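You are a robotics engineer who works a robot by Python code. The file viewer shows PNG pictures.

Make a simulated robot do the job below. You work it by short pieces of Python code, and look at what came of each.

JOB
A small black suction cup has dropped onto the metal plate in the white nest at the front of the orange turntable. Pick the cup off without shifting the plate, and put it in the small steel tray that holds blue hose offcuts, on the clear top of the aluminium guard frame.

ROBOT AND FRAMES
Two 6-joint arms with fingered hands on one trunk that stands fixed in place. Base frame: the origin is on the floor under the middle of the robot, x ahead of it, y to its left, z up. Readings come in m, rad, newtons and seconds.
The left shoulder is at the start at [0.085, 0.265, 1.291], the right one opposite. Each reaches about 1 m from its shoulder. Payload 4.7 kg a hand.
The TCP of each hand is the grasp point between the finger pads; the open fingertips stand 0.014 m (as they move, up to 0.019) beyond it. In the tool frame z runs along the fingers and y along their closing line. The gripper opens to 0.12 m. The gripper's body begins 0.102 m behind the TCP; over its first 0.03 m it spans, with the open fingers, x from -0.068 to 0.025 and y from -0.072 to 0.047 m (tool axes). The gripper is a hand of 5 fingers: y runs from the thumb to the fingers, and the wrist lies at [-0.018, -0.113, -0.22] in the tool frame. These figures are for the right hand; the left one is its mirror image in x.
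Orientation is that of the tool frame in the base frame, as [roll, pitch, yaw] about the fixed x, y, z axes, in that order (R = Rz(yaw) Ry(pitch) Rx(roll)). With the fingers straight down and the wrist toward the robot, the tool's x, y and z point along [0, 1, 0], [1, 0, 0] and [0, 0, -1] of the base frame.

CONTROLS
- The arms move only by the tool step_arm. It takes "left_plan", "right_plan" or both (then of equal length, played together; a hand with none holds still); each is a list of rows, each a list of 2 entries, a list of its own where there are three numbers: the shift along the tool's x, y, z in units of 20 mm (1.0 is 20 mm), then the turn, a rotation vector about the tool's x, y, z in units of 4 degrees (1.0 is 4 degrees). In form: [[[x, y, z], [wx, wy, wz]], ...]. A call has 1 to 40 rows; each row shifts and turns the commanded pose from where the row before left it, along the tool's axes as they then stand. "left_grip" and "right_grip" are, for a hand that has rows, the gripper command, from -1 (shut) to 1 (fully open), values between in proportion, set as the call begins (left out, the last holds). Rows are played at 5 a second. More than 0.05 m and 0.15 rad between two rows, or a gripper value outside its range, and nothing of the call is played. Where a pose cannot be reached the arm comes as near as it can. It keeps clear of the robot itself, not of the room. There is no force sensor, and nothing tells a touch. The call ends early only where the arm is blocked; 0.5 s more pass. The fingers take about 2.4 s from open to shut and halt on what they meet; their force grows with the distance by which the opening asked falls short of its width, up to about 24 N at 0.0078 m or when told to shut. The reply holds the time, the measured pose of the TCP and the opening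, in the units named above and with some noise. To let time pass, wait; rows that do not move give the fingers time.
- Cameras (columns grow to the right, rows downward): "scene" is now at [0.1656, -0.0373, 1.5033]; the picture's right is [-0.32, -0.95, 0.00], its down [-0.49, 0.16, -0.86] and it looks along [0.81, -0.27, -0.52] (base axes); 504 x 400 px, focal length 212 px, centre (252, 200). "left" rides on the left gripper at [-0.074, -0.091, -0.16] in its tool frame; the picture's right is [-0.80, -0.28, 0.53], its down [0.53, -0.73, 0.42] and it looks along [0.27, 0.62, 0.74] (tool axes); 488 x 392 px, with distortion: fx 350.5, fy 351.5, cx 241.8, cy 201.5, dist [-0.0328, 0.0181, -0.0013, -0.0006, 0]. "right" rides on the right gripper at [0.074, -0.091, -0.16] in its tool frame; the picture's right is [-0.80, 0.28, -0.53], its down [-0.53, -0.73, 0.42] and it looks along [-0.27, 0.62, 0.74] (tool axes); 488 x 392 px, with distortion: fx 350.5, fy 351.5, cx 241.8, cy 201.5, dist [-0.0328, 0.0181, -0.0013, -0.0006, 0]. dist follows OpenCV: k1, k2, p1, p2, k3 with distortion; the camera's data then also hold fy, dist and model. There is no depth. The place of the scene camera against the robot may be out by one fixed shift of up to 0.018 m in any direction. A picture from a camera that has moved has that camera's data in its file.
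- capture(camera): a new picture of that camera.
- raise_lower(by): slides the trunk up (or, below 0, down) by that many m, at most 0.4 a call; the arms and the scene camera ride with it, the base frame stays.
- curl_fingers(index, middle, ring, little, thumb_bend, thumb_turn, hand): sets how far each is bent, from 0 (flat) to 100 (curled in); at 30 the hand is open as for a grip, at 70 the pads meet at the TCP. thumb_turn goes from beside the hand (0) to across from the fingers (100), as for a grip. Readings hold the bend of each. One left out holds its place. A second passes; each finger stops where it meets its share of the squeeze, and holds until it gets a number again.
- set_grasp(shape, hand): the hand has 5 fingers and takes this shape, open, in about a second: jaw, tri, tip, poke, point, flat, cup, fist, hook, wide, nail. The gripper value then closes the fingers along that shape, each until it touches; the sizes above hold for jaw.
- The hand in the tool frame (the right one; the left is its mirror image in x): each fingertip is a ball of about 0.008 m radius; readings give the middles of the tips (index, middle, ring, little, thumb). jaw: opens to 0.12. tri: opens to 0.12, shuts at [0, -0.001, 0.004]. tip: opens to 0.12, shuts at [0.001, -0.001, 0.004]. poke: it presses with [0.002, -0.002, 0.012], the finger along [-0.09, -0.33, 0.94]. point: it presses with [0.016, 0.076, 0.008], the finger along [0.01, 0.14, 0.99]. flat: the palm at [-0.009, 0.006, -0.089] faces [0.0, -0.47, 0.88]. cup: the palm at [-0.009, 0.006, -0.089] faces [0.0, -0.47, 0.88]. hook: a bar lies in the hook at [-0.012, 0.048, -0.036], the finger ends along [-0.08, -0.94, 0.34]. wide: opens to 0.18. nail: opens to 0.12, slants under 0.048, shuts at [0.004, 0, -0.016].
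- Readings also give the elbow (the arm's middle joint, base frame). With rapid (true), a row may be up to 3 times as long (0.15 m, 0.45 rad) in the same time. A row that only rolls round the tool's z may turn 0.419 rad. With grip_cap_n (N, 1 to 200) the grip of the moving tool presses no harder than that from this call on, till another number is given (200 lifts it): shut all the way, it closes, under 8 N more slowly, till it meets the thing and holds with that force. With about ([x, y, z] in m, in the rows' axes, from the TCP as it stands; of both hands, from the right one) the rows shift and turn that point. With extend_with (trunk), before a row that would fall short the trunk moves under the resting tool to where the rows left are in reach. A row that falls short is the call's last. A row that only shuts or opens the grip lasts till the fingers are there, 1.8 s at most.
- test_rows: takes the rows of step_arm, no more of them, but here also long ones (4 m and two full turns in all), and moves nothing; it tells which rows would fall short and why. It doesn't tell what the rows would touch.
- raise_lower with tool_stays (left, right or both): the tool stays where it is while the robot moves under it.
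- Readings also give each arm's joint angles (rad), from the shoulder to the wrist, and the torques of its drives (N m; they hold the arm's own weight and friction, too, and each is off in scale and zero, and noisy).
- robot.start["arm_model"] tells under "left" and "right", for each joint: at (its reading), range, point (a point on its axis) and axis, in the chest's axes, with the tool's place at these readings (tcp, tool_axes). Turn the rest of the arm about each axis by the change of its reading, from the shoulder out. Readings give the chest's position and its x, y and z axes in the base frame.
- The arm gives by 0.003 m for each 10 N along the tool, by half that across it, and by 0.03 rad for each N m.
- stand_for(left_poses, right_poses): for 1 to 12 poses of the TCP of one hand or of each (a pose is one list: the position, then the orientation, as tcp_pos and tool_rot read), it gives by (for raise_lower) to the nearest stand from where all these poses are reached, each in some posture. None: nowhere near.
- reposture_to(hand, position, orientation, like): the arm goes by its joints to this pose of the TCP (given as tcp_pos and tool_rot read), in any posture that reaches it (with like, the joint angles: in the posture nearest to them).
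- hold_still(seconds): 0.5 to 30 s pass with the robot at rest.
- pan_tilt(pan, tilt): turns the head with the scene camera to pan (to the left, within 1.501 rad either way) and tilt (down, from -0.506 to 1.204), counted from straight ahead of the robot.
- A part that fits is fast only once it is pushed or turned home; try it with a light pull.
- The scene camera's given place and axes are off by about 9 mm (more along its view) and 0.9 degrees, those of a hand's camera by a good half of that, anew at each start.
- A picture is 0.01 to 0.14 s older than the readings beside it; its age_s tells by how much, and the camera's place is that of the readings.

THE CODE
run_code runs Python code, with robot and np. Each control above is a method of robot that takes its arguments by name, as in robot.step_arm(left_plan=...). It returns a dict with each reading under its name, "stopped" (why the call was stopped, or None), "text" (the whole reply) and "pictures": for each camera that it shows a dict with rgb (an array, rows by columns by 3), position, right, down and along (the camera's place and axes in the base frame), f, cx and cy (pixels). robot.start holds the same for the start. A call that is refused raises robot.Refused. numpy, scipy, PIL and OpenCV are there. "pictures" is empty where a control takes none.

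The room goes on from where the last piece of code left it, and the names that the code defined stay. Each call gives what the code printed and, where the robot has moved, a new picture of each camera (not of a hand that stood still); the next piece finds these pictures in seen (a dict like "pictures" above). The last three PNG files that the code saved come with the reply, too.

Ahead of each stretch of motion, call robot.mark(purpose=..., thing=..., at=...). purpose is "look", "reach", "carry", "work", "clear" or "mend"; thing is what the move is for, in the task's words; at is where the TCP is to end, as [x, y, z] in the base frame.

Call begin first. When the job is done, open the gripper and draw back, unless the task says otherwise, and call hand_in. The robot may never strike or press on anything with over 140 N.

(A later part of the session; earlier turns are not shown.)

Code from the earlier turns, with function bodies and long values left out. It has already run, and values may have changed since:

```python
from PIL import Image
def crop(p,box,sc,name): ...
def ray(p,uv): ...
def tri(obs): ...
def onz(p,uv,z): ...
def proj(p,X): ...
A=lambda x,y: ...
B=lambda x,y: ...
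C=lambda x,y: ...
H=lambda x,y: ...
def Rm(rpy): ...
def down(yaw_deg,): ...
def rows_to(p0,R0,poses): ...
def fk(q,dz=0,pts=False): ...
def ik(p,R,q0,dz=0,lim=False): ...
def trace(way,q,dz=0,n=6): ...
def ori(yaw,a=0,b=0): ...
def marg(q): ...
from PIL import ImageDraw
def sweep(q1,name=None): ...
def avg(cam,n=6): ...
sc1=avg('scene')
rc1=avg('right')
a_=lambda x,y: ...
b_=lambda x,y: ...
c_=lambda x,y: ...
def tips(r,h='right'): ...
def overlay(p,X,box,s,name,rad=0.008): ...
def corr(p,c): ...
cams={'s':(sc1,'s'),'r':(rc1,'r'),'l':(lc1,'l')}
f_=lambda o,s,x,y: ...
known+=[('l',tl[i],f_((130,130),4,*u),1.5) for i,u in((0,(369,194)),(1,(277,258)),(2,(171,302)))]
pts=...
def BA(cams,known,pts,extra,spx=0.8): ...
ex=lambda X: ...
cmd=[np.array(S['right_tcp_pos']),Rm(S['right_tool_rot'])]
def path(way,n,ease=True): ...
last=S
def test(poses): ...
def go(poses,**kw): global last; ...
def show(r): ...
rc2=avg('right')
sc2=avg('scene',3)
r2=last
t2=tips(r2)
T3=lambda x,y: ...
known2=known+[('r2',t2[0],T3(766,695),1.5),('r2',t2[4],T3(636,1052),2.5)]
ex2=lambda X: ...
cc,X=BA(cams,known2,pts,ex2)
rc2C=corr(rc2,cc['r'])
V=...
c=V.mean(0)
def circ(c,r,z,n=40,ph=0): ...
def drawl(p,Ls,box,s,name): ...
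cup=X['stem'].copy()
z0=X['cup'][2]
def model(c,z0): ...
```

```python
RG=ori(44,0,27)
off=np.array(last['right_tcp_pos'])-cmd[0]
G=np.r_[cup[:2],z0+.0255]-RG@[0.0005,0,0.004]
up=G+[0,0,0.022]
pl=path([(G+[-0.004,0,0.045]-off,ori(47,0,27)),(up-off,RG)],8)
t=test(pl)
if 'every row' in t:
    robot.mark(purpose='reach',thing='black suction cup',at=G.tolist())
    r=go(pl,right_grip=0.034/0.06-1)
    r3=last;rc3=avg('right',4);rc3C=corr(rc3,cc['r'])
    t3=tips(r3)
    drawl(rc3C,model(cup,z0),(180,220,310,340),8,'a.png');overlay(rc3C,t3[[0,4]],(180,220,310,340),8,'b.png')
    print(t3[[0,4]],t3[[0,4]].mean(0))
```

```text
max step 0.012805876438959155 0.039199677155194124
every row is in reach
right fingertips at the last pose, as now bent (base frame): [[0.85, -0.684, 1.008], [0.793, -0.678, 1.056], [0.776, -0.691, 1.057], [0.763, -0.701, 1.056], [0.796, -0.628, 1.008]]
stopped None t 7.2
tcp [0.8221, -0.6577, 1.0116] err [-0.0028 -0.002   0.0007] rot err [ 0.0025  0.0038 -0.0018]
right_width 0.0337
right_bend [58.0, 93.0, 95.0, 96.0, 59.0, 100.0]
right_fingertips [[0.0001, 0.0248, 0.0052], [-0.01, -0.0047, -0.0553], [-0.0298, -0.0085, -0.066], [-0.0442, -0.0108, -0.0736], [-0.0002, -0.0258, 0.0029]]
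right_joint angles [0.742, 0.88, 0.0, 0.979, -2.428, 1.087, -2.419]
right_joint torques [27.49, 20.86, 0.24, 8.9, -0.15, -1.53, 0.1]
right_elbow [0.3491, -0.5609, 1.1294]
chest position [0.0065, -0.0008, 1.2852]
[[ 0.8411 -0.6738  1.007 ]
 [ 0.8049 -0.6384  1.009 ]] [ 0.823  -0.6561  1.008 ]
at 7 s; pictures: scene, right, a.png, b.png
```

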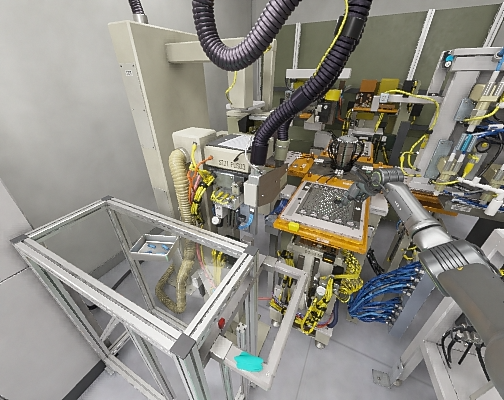

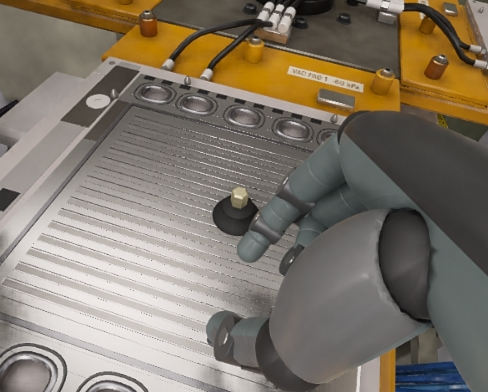

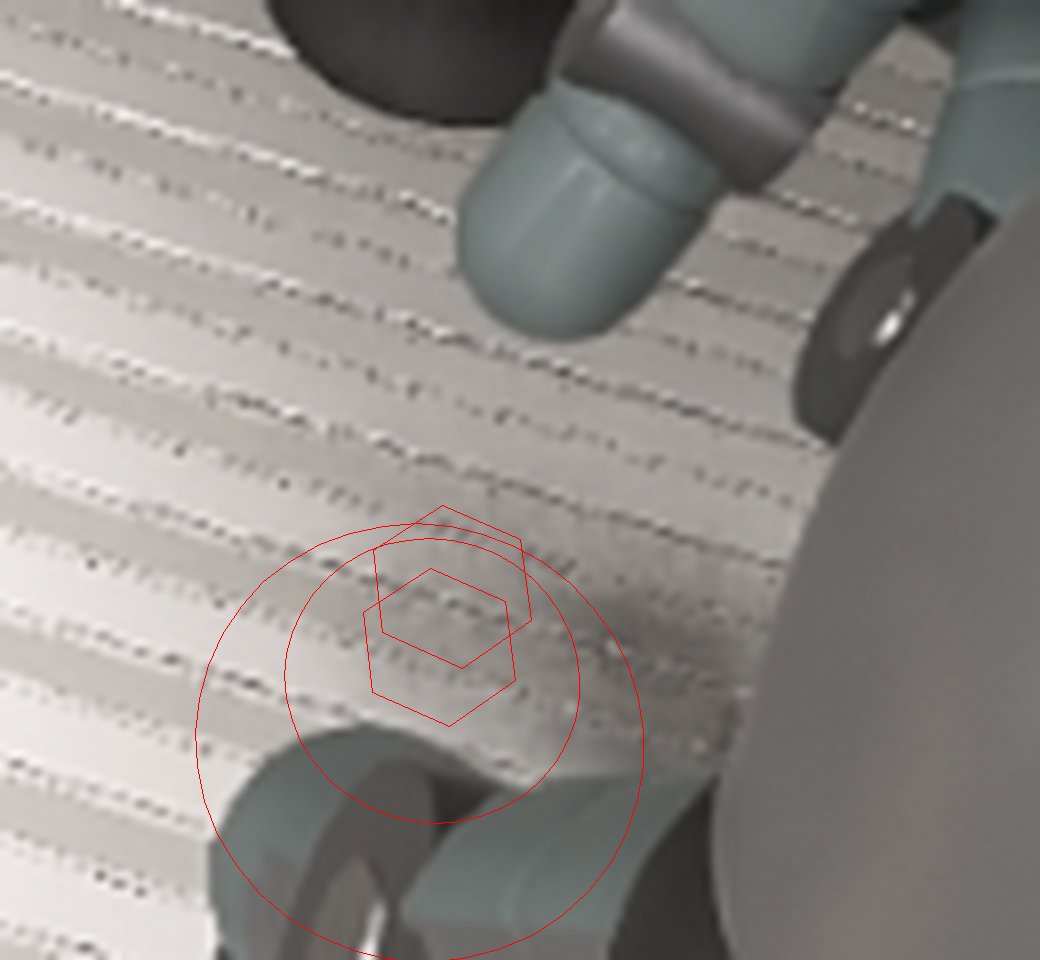

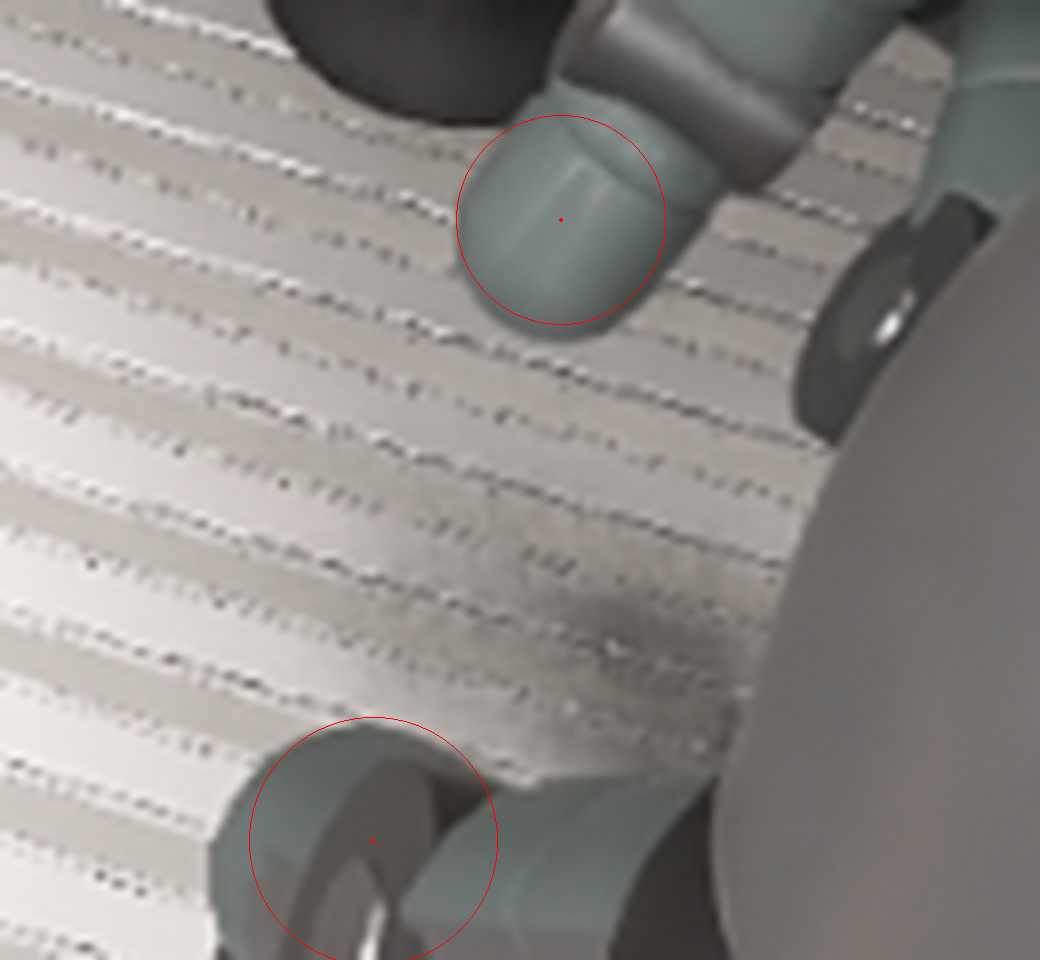

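```python
names=['discL','blk','screwBL','sealFL','port1','port2','port3','pinL']
rc3b=avg('right',4);sc3=avg('scene',4)
overlay(corr(rc3b,cc['r']),np.array([X[n] for n in names]),(0,0,488,392),3,'a.png',rad=0.003)
crop(rc3b,(200,175,280,245),10,'b.png')
im=Image.new('RGB',(1200,1440))
for i,p in enumerate((sc1,sc2,sc3)):
    im.paste(Image.fromarray(p['rgb']).crop((270,175,420,235)).resize((1200,480),Image.LANCZOS),(0,480*i))
im.save('c.png')
print(np.abs(rc3b['rgb'].astype(int)-rc3['rgb']).mean(),np.abs(rc3b['rgb'].astype(int)-r3['pictures']['right']['rgb'])[180:240,210:260].mean())
print(onz(rc3C,(239.5,192),0.9898),onz(rc3C,(235,215),0.9604))
```

```text
Traceback (most recent call last):
  File "code17", line 10, in <module>
    print(np.abs(rc3b['rgb'].astype(int)-rc3['rgb']).mean(),np.abs(rc3b['rgb'].astype(int)-r3['pictures']['right']['rgb'])[180:240,210:260].mean())
                                                                                           ~~~~~~~~~~~~~~^^^^^^^^^
KeyError: 'right'
at 7 s; pictures: a.png, b.png, c.png
```

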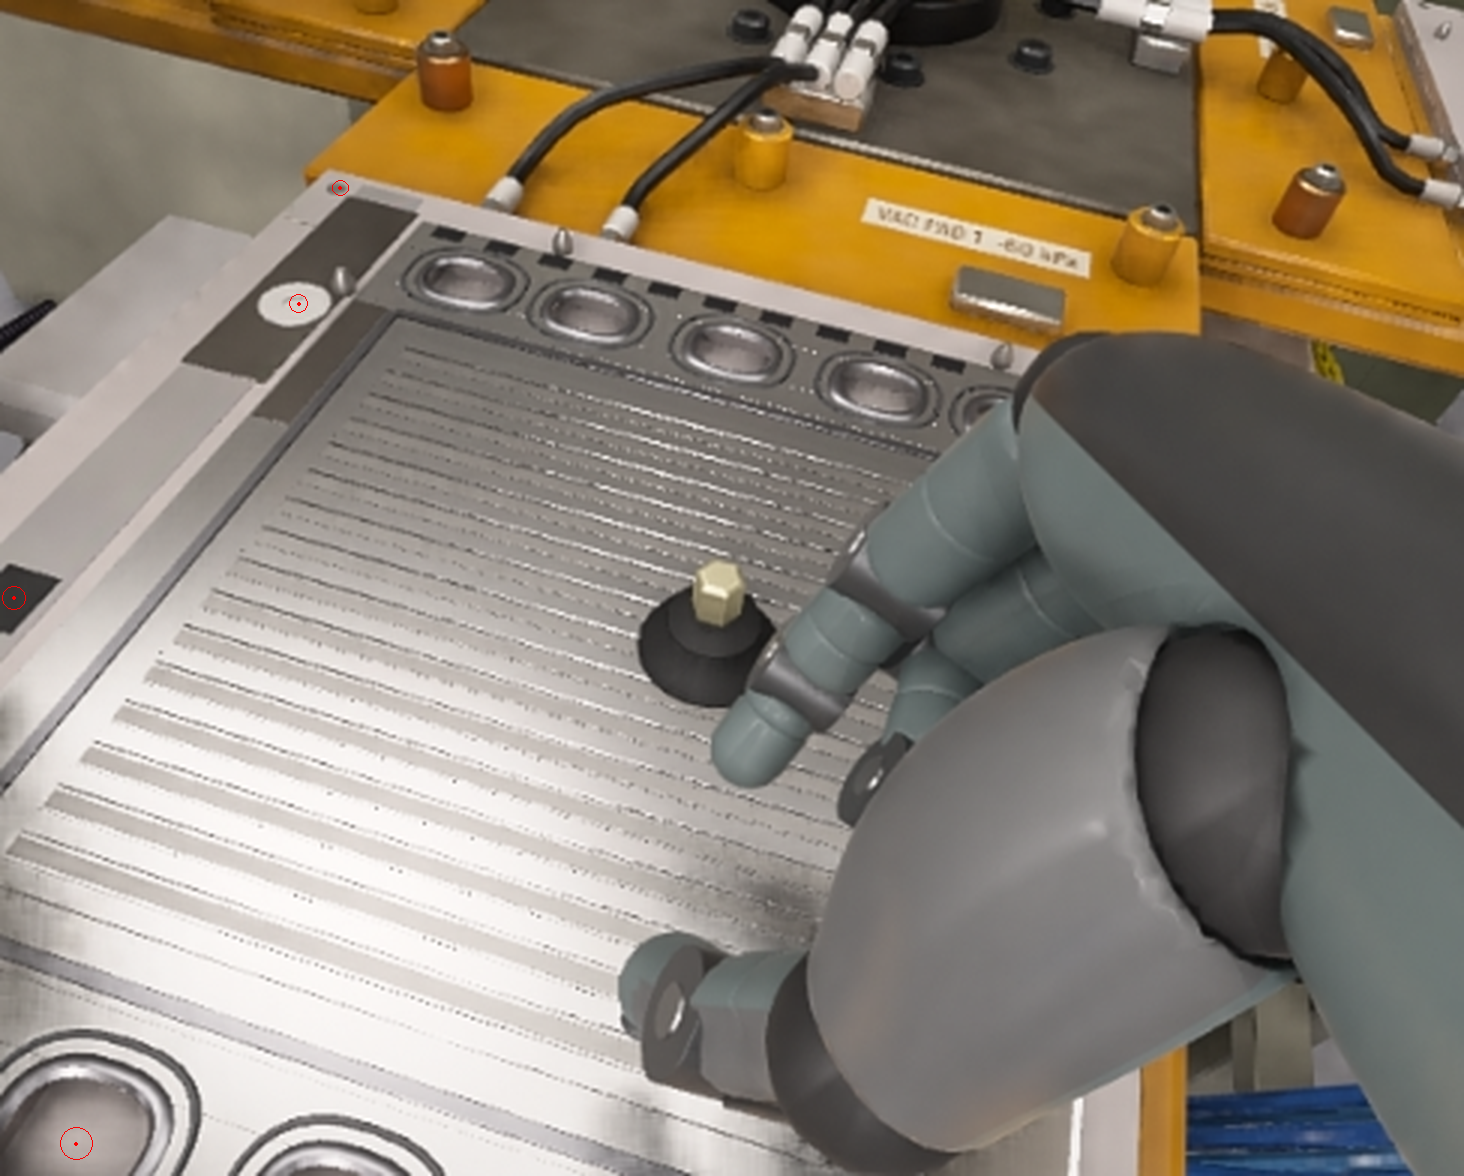

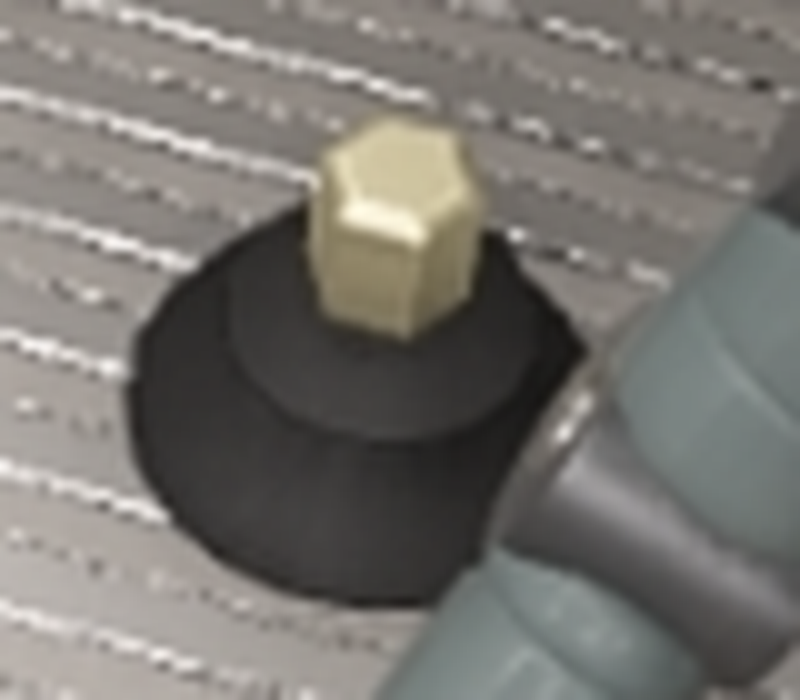

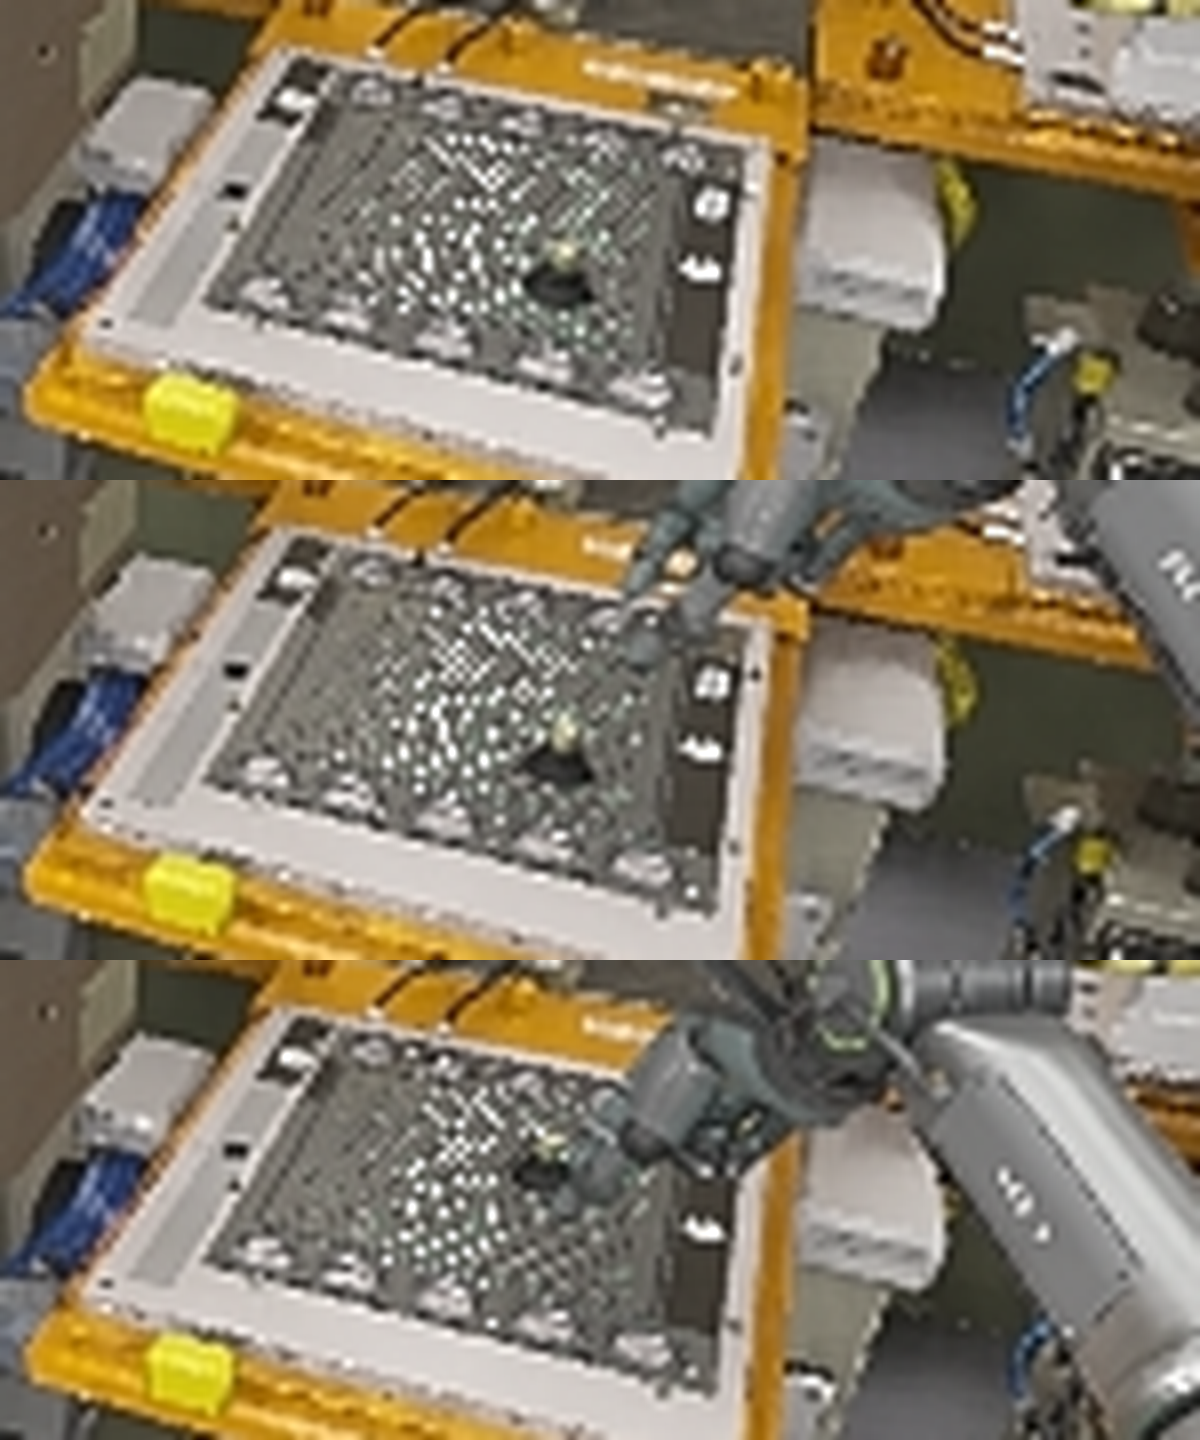

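```python
cams['r3']=(rc3b,'r')
known3=known2+[('r3',t3[0],f_((180,220),8,558,238),1.5),('r3',t3[4],f_((180,220),8,350,855),2.5)]
pts['discL'].append(('r3',T3(294,304)));pts['screwBL'].append(('r3',T3(336,188)));pts['blk'].append(('r3',T3(12,598)))
pts['portB1']=[('r2',T3(570,370)),('r3',T3(465,280))];pts['portB2']=[('r2',T3(670,413)),('r3',T3(591,314))];pts['portB3']=[('r2',T3(781,461)),('r3',T3(730,350))]
cc,X=BA(cams,known3,pts,ex2)
rc3C=corr(rc3b,cc['r']);z0=X['cup'][2];zs=X['stem'][2]
g=lambda x,y:f_((200,175),10,x,y)
V=np.array([onz(rc3C,g(*u),zs-0.0005) for u in [(380,117),(455,128),(483,190),(420,240),(338,220),(315,160)]])
c=V.mean(0);print(c,np.linalg.norm(V-c,axis=1),np.degrees(np.arctan2(*(V-c)[:,[1,0]].T)))
cup2=c.copy();print('moved',cup2-X['stem'])
def model(c,z0,ph=-16): return [circ(c,.019,z0+.0005),circ(c,.0125,z0+.012),circ(c,.0064,z0+.018,6,np.radians(ph)),circ(c,.0064,z0+.029,6,np.radians(ph))]
drawl(rc3C,model(cup2,z0),(200,175,280,245),10,'a.png')
print('scene',onz(corr(sc3,cc['s']),(270+548/8-.5,175+(1145-960)/8-.5),zs-0.002))
for y,a,b in ((44,0,27),(44,-10,27),(50,-10,27),(44,-15,25)):
    R_=ori(y,a,b);G=np.r_[cup2[:2],z0+.0255]-R_@[0.0005,0,0.004]
    trace([(G+[0,0,.03],R_),(G,R_)],np.array(last['right_joint angles']))
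```

```text
cost 12.878386298148161 max 1.8255447604298445
s [-0.0164 -0.0051  0.0043  0.0072 -0.0073  0.0039]
r [ 0.0011 -0.004   0.0009  0.0037 -0.0016 -0.0015]
l [ 0.0029  0.0022 -0.0005 -0.0086  0.0047  0.    ]
cup [ 0.8265 -0.6579  0.9582] [0.0017 0.001  0.0035]
stem [ 0.8267 -0.6579  0.9878] [0.0017 0.001  0.0034]
screwFR [ 0.6575 -0.6213  0.9567] [0.0023 0.0022 0.0034]
screwFL [ 0.8826 -0.3992  0.9567] [0.0039 0.0019 0.0033]
disc [ 0.8186 -0.7526  0.957 ] [0.0038 0.0032 0.004 ]
discL [ 1.0877 -0.6402  0.9569] [0.0052 0.0016 0.0039]
blk [ 0.9898 -0.5395  0.9568] [0.0031 0.0014 0.0032]
bs1 [ 0.8505 -0.2849  1.0982] [0.0069 0.0025 0.0056]
bs2 [ 0.9533 -0.3845  1.0952] [0.0086 0.0019 0.0056]
btop [ 1.0729 -0.4981  1.1217] [0.0121 0.0029 0.0061]
farbot [1.1985 0.3667 0.9612] [0.0133 0.004  0.0076]
foot [0.9517 0.5958 0.0024] [0.0081 0.0071 0.005 ]
neartop [0.9831 0.5587 1.004 ] [0.0131 0.0053 0.0099]
brace [1.0116 0.5732 0.2712] [0.0118 0.0079 0.0219]
screwBL [ 1.1553 -0.6746  0.9567] [0.0051 0.0019 0.0033]
sealFL [ 0.9065 -0.5087  0.9602] [0.0026 0.0016 0.0035]
port1 [ 0.8793 -0.4993  0.9584] [0.0022 0.0016 0.0033]
port2 [ 0.8446 -0.532   0.958 ] [0.002  0.0014 0.0034]
port3 [ 0.8076 -0.5698  0.9584] [0.0017 0.0011 0.0034]
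pinL [ 0.9476 -0.5164  0.961 ] [0.0031 0.0016 0.0038]
portB1 [ 1.0815 -0.6996  0.9554] [0.0109 0.0033 0.0084]
portB2 [ 1.0506 -0.7359  0.9514] [0.0105 0.0045 0.009 ]
portB3 [ 1.013  -0.7735  0.951 ] [0.009  0.0056 0.0087]
[ 0.8959 -0.6995  0.9873] [0.0059 0.0067 0.0065 0.0064 0.0065 0.0064] [ -15.0842  -69.5717 -127.5041  165.3741  106.9264   51.774 ]
moved [ 0.0693 -0.0416 -0.0005]
scene [ 0.892  -0.6935  0.9858]
[ 0.89 -0.7   1.02] [ 1.15  0.82  0.17 -2.4   0.76 -2.84] 0.0216  elbow [ 0.44 -0.5   1.25] wrist [ 0.71 -0.68  1.2 ]
[ 0.89 -0.7   0.99] [ 1.11  0.8   0.17 -2.38  0.71 -2.85] 0.0254  elbow [ 0.44 -0.5   1.23] wrist [ 0.71 -0.68  1.17]
[ 0.89 -0.7   1.02] [ 1.06  0.8   0.31 -2.42  0.66 -2.83] 0.0  elbow [ 0.43 -0.51  1.21] wrist [ 0.71 -0.68  1.18]
[ 0.89 -0.7   0.99] [ 1.09  0.78  0.17 -2.34  0.56 -2.94] 0.003  elbow [ 0.44 -0.5   1.22] wrist [ 0.71 -0.68  1.15]
[ 0.89 -0.7   1.02] [ 1.12  0.82  0.17 -2.21  0.64 -3.12] 0.0069 OUT elbow [ 0.44 -0.51  1.23] wrist [ 0.7  -0.69  1.18]
[ 0.89 -0.7   0.99] [ 1.08  0.8   0.17 -2.18  0.59 -3.14] 0.0115 OUT elbow [ 0.44 -0.5   1.22] wrist [ 0.7  -0.69  1.15]
[ 0.89 -0.7   1.02] [ 0.94  0.8   0.55 -2.56  0.67 -2.66] 0.0  elbow [ 0.41 -0.52  1.17] wrist [ 0.7  -0.66  1.17]
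[ 0.89 -0.7   0.99] [ 0.95  0.77  0.46 -2.53  0.59 -2.72] 0.0  elbow [ 0.42 -0.51  1.17] wrist [ 0.7  -0.66  1.14]
at 7 s; pictures: a.png
```

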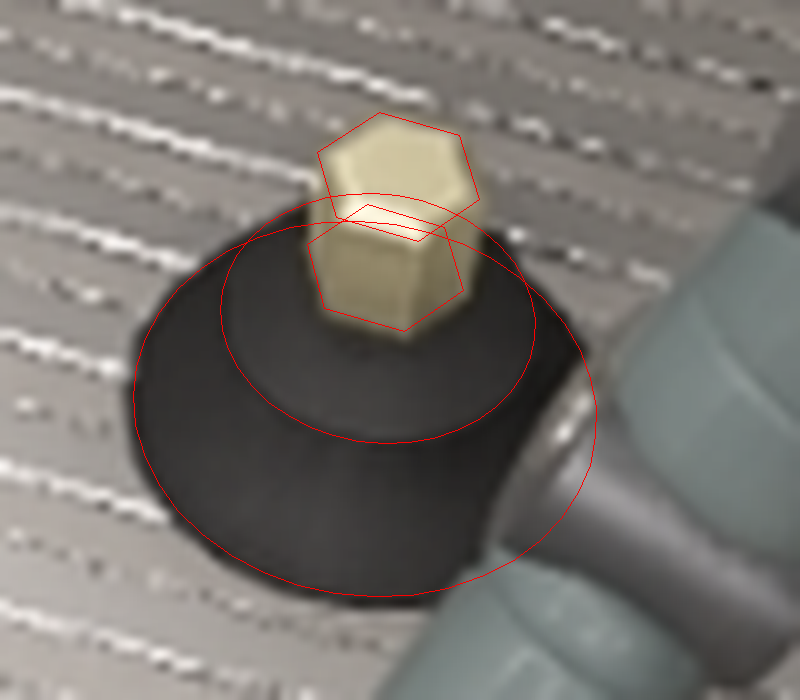

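```python
q3=np.array(last['right_joint angles'])
print('model err',fk(q3)[0]-last['right_tcp_pos'])
merr=fk(q3)[0]-last['right_tcp_pos']
for dz in (0,-0.1):
  for a in (0,-5,-8,-12):
    out=[]
    for y,b in ((44,15),(44,27),(38,20),(38,27),(38,35),(32,27),(32,35)):
        R_=ori(y,a,b);G=np.r_[cup2[:2],z0+.0255]-R_@[0.0005,0,0.004]
        q,e=ik(G+merr,R_,q3,dz);out.append(f"{y}/{b}: q4 {q[3]:.2f} e {e*1000:.0f} m {marg(q):.2f}")
    print(dz,a,' | '.join(out))
```

```text
model err [-0.0036 -0.0003  0.0059]
0 0 44/15: q4 0.17 e 28 m 0.14 | 44/27: q4 0.17 e 22 m 0.14 | 38/20: q4 0.17 e 20 m 0.14 | 38/27: q4 0.17 e 15 m 0.14 | 38/35: q4 0.17 e 11 m 0.14 | 32/27: q4 0.17 e 9 m 0.14 | 32/35: q4 0.17 e 3 m 0.14
0 -5 44/15: q4 0.17 e 15 m 0.14 | 44/27: q4 0.17 e 10 m 0.11 | 38/20: q4 0.17 e 8 m 0.14 | 38/27: q4 0.17 e 3 m 0.14 | 38/35: q4 0.17 e 1 m 0.14 | 32/27: q4 0.32 e 0 m 0.16 | 32/35: q4 0.46 e 0 m 0.32
0 -8 44/15: q4 0.17 e 7 m 0.14 | 44/27: q4 0.17 e 4 m 0.08 | 38/20: q4 0.17 e 1 m 0.13 | 38/27: q4 0.36 e 0 m 0.28 | 38/35: q4 0.41 e 0 m 0.34 | 32/27: q4 0.48 e 0 m 0.10 | 32/35: q4 0.56 e 0 m 0.26
0 -12 44/15: q4 0.34 e 0 m 0.09 | 44/27: q4 0.40 e 0 m 0.22 | 38/20: q4 0.48 e 0 m 0.05 | 38/27: q4 0.53 e 0 m 0.21 | 38/35: q4 0.54 e 0 m 0.43 | 32/27: q4 0.60 e 0 m 0.03 | 32/35: q4 0.65 e 0 m 0.18
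-0.1 0 44/15: q4 0.17 e 22 m 0.14 | 44/27: q4 0.17 e 14 m 0.14 | 38/20: q4 0.17 e 13 m 0.14 | 38/27: q4 0.17 e 7 m 0.14 | 38/35: q4 0.17 e 1 m 0.14 | 32/27: q4 0.17 e 1 m 0.14 | 32/35: q4 0.47 e 0 m 0.33
-0.1 -5 44/15: q4 0.17 e 7 m 0.12 | 44/27: q4 0.17 e 1 m 0.14 | 38/20: q4 0.21 e 0 m 0.11 | 38/27: q4 0.44 e 0 m 0.27 | 38/35: q4 0.53 e 0 m 0.43 | 32/27: q4 0.54 e 0 m 0.13 | 32/35: q4 0.65 e 0 m 0.28
-0.1 -8 44/15: q4 0.27 e 0 m 0.11 | 44/27: q4 0.45 e 0 m 0.28 | 38/20: q4 0.48 e 0 m 0.09 | 38/27: q4 0.57 e 0 m 0.24 | 38/35: q4 0.63 e 0 m 0.40 | 32/27: q4 0.64 e 0 m 0.10 | 32/35: q4 0.72 e 0 m 0.24
-0.1 -12 44/15: q4 0.55 e 0 m 0.08 | 44/27: q4 0.61 e 0 m 0.35 | 38/20: q4 0.64 e 0 m 0.06 | 38/27: q4 0.69 e 0 m 0.20 | 38/35: q4 0.72 e 0 m 0.36 | 32/27: q4 0.74 e 0 m 0.05 | 32/35: q4 0.80 e 0 m 0.19
at 7 s; pictures: none, as the robot has not moved
```

```python
RG=ori(39,-10,32)
off=np.array([-0.0025,-0.0022,0.0005])
PC=np.array([0.0003,-0.0005,0.004])
G=np.r_[cup2[:2],z0+.0255]-RG@PC
up=G+[0,0,0.020]
mid=(cmd[0]+up-off)/2+[0,0,0.012]
pl=path([(mid,ori(41.5,-5.5,29.5)),(up-off,RG)],9)
t=test(pl+[(G-off-[0,0,0.003],RG)])
if 'every row' in t:
    robot.mark(purpose='reach',thing='black suction cup',at=G.tolist())
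    r=go(pl)
    r4=last;rc4=avg('right',4);rc4C=corr(rc4,cc['r']);sc4=avg('scene',4)
    t4=tips(r4)
    drawl(rc4C,model(cup2,z0,-13),(180,220,310,350),8,'a.png');overlay(rc4C,t4[[0,4]],(180,220,310,350),8,'b.png')
    print(t4[[0,4]],t4[[0,4]].mean(0))
```

```text
max step 0.02299999999999969 0.03548056870668571
every row is in reach
right fingertips at the last pose, as now bent (base frame): [[0.912, -0.719, 0.985], [0.856, -0.715, 1.025], [0.837, -0.726, 1.022], [0.824, -0.736, 1.02], [0.879, -0.68, 0.977]]
stopped None t 10.4
tcp [0.8934, -0.7007, 1.0086] err [-0.0031 -0.0019  0.0021] rot err [-0.0034  0.0013 -0.0017]
right_width 0.0336
right_bend [58.0, 93.0, 95.0, 96.0, 59.0, 100.0]
right_fingertips [[0.0001, 0.0248, 0.0052], [-0.01, -0.0047, -0.0553], [-0.0298, -0.0085, -0.066], [-0.043, -0.0096, -0.0731], [-0.0002, -0.0258, 0.0029]]
right_joint angles [0.923, 0.808, 0.0, 0.543, -2.477, 0.677, -2.571]
right_joint torques [30.36, 19.49, 0.64, 8.98, 0.09, -1.61, 0.06]
right_elbow [0.4044, -0.5193, 1.164]
chest position [0.0066, -0.0007, 1.2852]
[[ 0.9115 -0.7185  1.0087]
 [ 0.8788 -0.6805  1.0015]] [ 0.8951 -0.6995  1.0051]
at 10 s; pictures: scene, right, a.png, b.png
```

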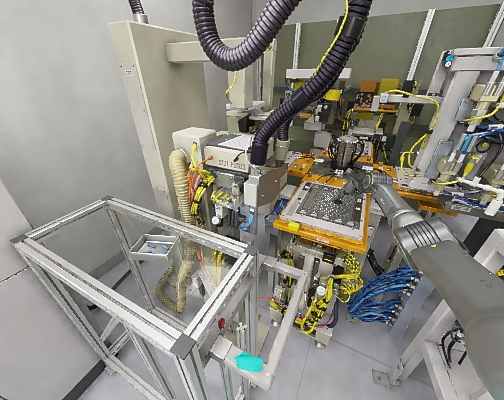

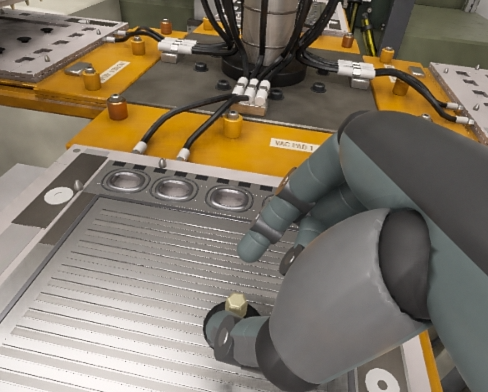

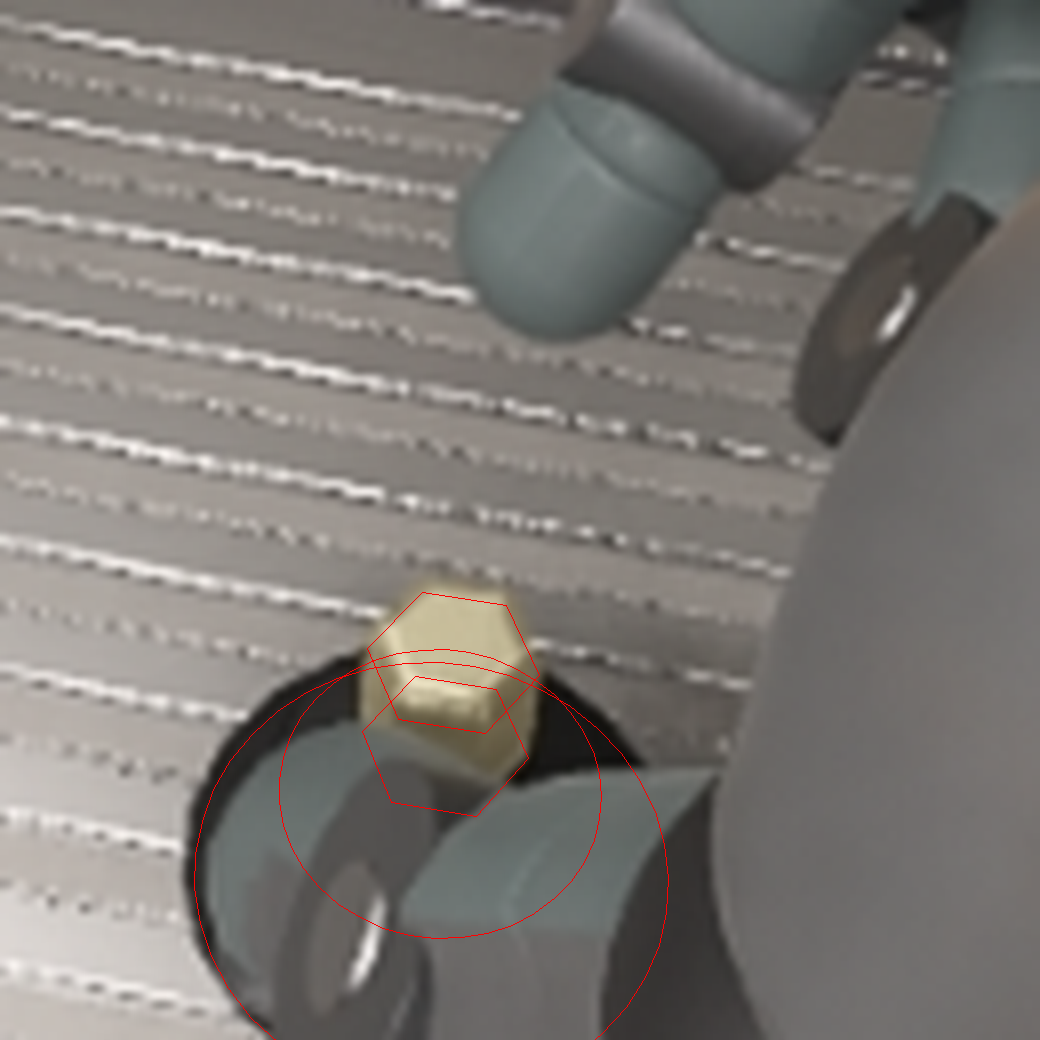

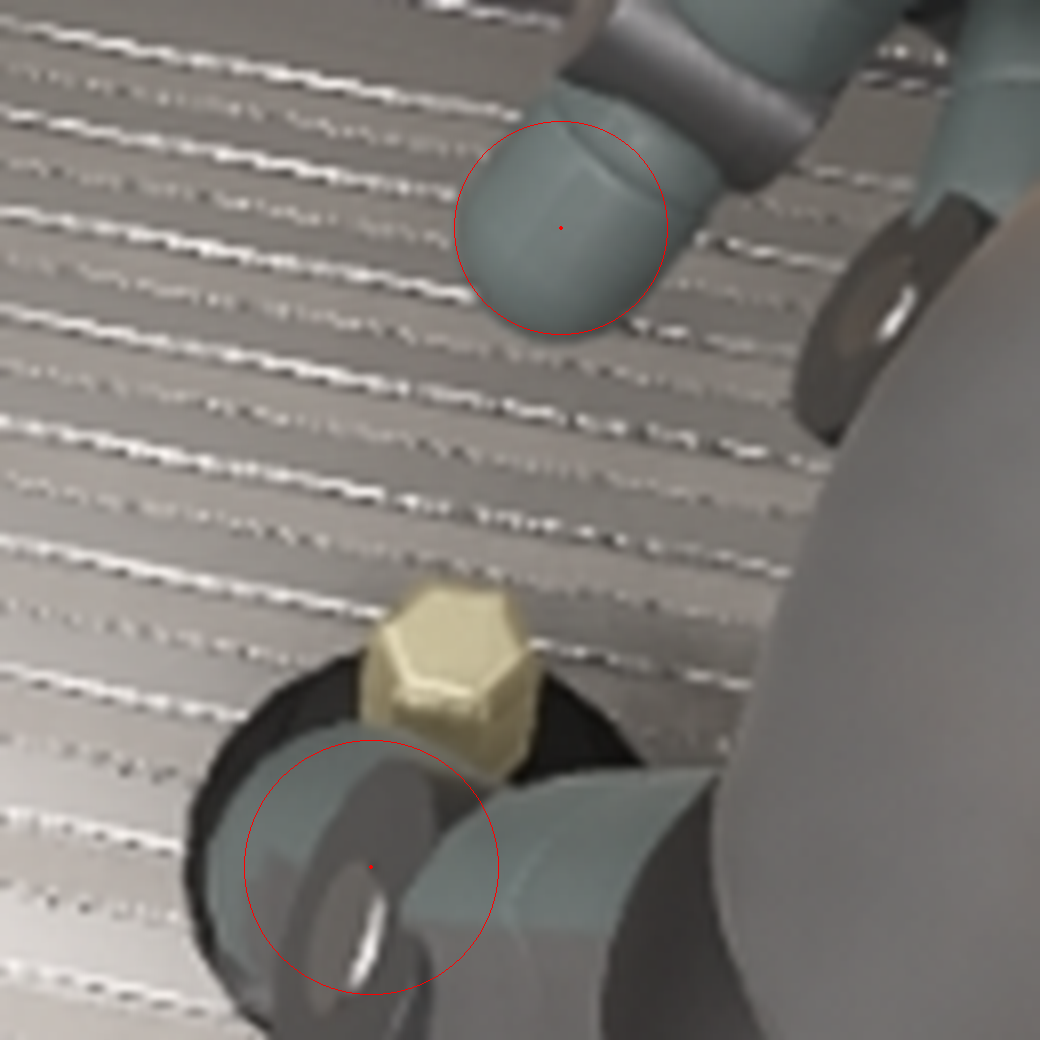

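```python
cams['r4']=(rc4,'r')
pts['stem2']=[('r3',g(399,174)),('r4',f_((180,220),8,455,645))]
crop(rc4,(0,0,488,392),3,'a.png')
ex3=lambda X:ex2(X)+[(X['stem2'][2]-X['stem'][2])/.0003]
cc,X=BA(cams,known3,pts,ex3)
print('pinch now',t4[[0,4]].mean(0),' stem',X['stem2'])
overlay(corr(sc4,cc['s']),np.vstack([t4[[0,4]],X['stem2']]),(315,175,375,215),16,'b.png')
```

```text
cost 13.405719173261776 max 1.8811466605536862
s [-0.0169 -0.0048  0.0038  0.0077 -0.0072  0.004 ]
r [ 0.0011 -0.004  -0.0001  0.0041 -0.0018 -0.001 ]
l [ 0.003   0.0022 -0.0005 -0.0084  0.0042  0.    ]
cup [ 0.8267 -0.6577  0.9579] [0.0017 0.001  0.0035]
stem [ 0.8268 -0.6578  0.9872] [0.0017 0.001  0.0033]
screwFR [ 0.6571 -0.6208  0.9573] [0.0023 0.0022 0.0033]
screwFL [ 0.8824 -0.3987  0.9573] [0.0038 0.0018 0.0032]
disc [ 0.8183 -0.7521  0.9575] [0.0038 0.0032 0.0039]
discL [ 1.0878 -0.6399  0.9574] [0.0052 0.0015 0.0039]
blk [ 0.9898 -0.539   0.9573] [0.0031 0.0013 0.0031]
bs1 [ 0.8503 -0.2843  1.099 ] [0.0068 0.0025 0.0056]
bs2 [ 0.9533 -0.384   1.0958] [0.0084 0.0018 0.0055]
btop [ 1.0731 -0.4978  1.1223] [0.0121 0.0028 0.0061]
farbot [1.1976 0.3669 0.962 ] [0.0132 0.004  0.0075]
foot [0.9521 0.5962 0.0025] [0.008 0.007 0.005]
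neartop [0.9818 0.5583 1.0052] [0.0131 0.0052 0.0099]
brace [1.0117 0.5733 0.272 ] [0.0117 0.0078 0.0219]
screwBL [ 1.1556 -0.6744  0.9573] [0.0051 0.0018 0.0033]
sealFL [ 0.9064 -0.5083  0.9607] [0.0026 0.0016 0.0035]
port1 [ 0.8791 -0.4988  0.959 ] [0.0022 0.0015 0.0032]
port2 [ 0.8444 -0.5316  0.9585] [0.0019 0.0013 0.0033]
port3 [ 0.8073 -0.5694  0.9589] [0.0016 0.0011 0.0033]
pinL [ 0.9475 -0.5159  0.9615] [0.0031 0.0016 0.0037]
portB1 [ 1.0813 -0.6993  0.9562] [0.011  0.0033 0.0084]
portB2 [ 1.0504 -0.7357  0.9521] [0.0106 0.0046 0.009 ]
portB3 [ 1.0129 -0.7733  0.9517] [0.0091 0.0056 0.0088]
stem2 [ 0.8968 -0.7001  0.9871] [0.0021 0.0017 0.0033]
pinch now [ 0.8951 -0.6995  1.0051]  stem [ 0.8968 -0.7001  0.9871]
at 10 s; pictures: a.png, b.png
```

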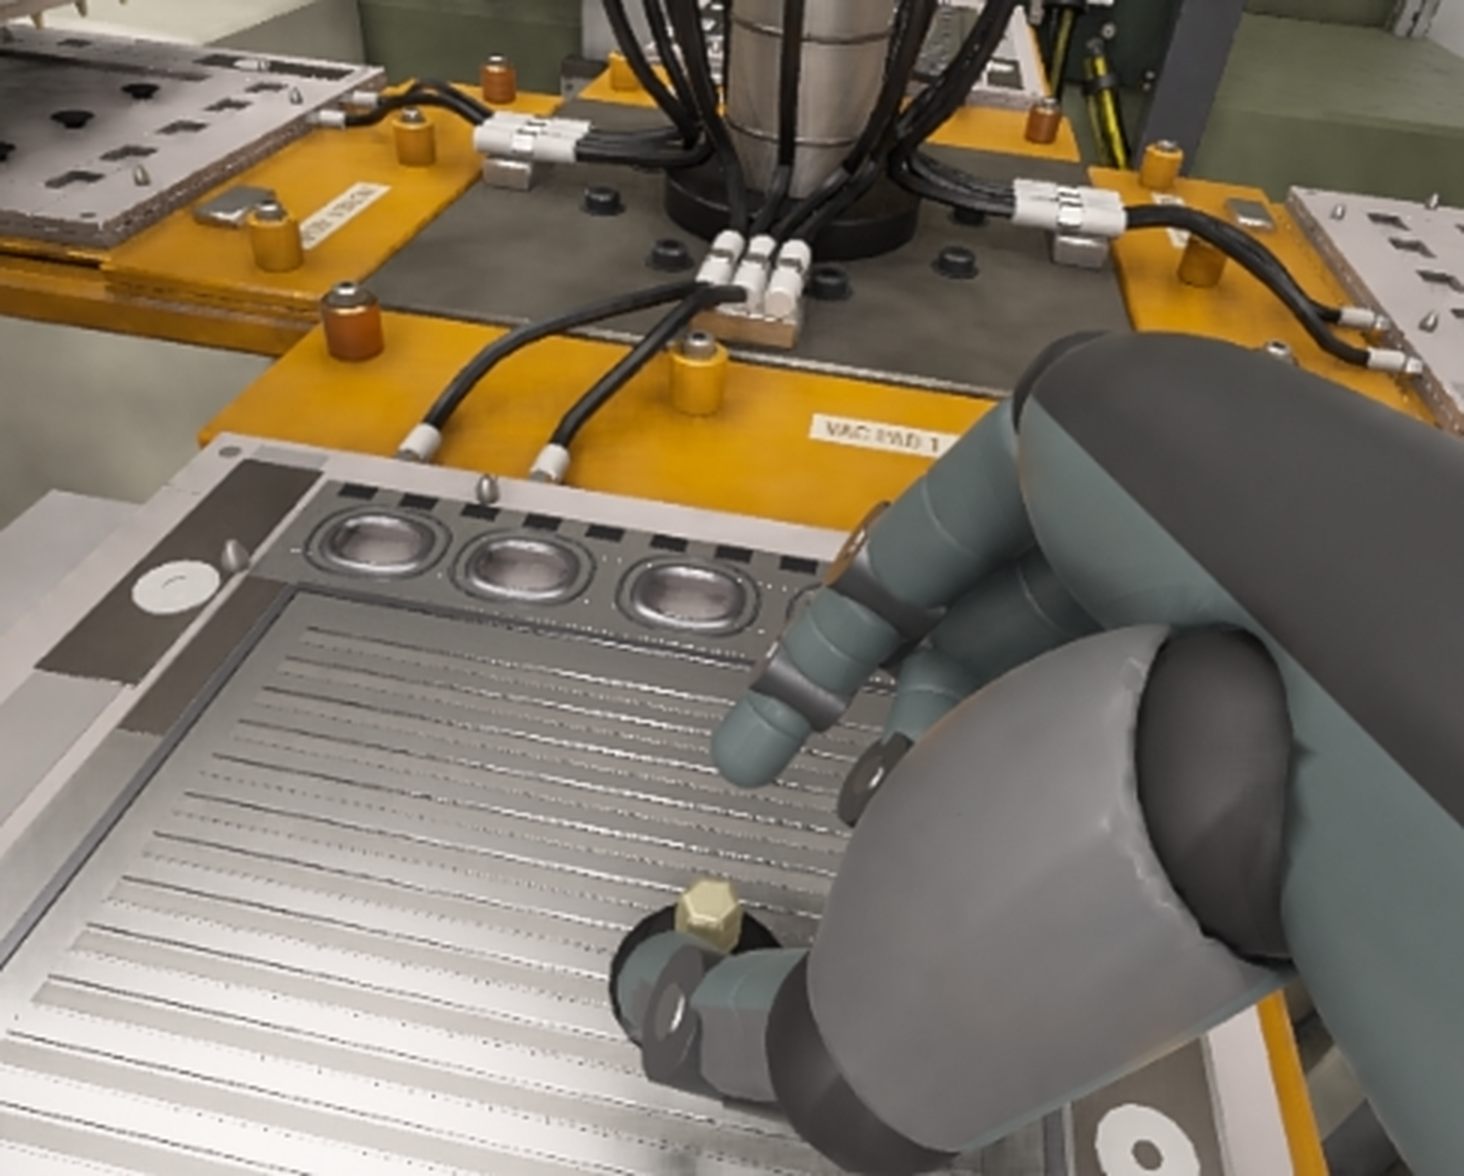

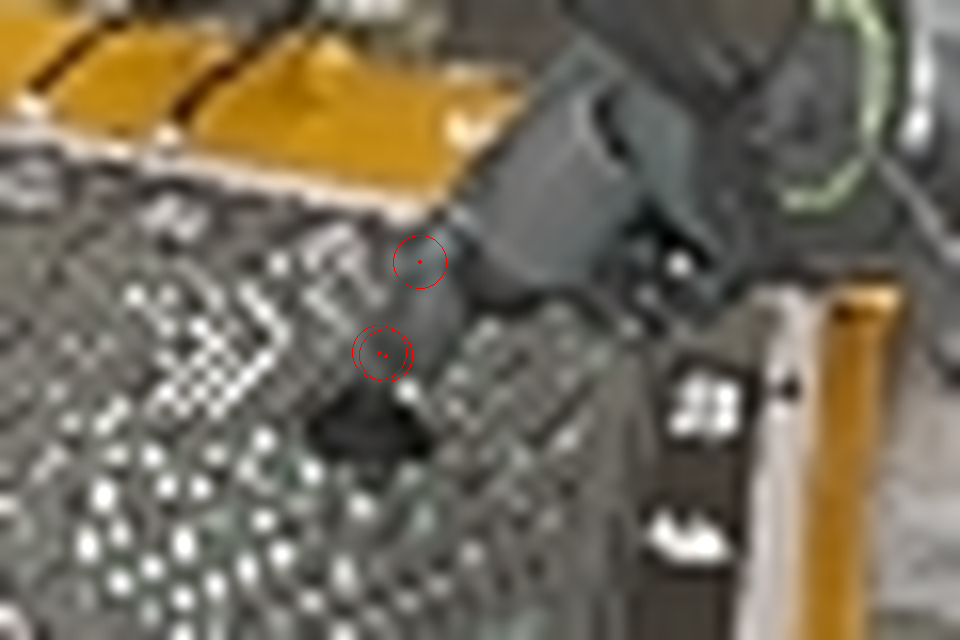

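```python
stem=X['stem2'].copy();z0=stem[2]-0.0295
dlt=np.r_[stem[:2],stem[2]-0.0045]-t4[[0,4]].mean(0);print(dlt)
robot.mark(purpose='reach',thing='black suction cup',at=(np.array(last['right_tcp_pos'])+dlt).tolist())
r=go(path([(cmd[0]+dlt,RG)],4),right_grip=0.028/0.06-1)
r5=last;rc5=avg('right',3);rc5C=corr(rc5,cc['r']);t5=tips(r5)
drawl(rc5C,model(stem,z0,-13),(180,220,310,350),8,'a.png');overlay(rc5C,np.vstack([t5[[0,4]],t5[[0,4]].mean(0)]),(180,220,310,350),8,'b.png')
print(t5[[0,4]],t5[[0,4]].mean(0),onz(rc5C,(240,274),stem[2]))
```

```text
[ 0.0016 -0.0007 -0.0225]
stopped None t 12.0
tcp [0.8963, -0.7014, 0.9846] err [-0.0019 -0.002   0.0006] rot err [-0.0039  0.0021 -0.0006]
right_width 0.026
right_bend [60.0, 93.0, 95.0, 96.0, 62.0, 100.0]
right_fingertips [[0.0007, 0.022, 0.0045], [-0.01, -0.0047, -0.0553], [-0.0303, -0.0085, -0.0662], [-0.0431, -0.01, -0.0743], [-0.0001, -0.0228, 0.0039]]
right_joint angles [0.949, 0.791, 0.0, 0.426, -2.426, 0.6, -2.656]
right_joint torques [31.48, 18.42, -0.52, 9.13, 0.05, -1.65, 0.08]
right_elbow [0.4147, -0.5114, 1.1667]
chest position [0.0068, -0.0005, 1.2852]
[[ 0.9126 -0.7168  0.9851]
 [ 0.8841 -0.6832  0.9773]] [ 0.8984 -0.7     0.9812] [ 0.9007 -0.7039  0.9871]
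at 12 s; pictures: scene, right, a.png, b.png
```

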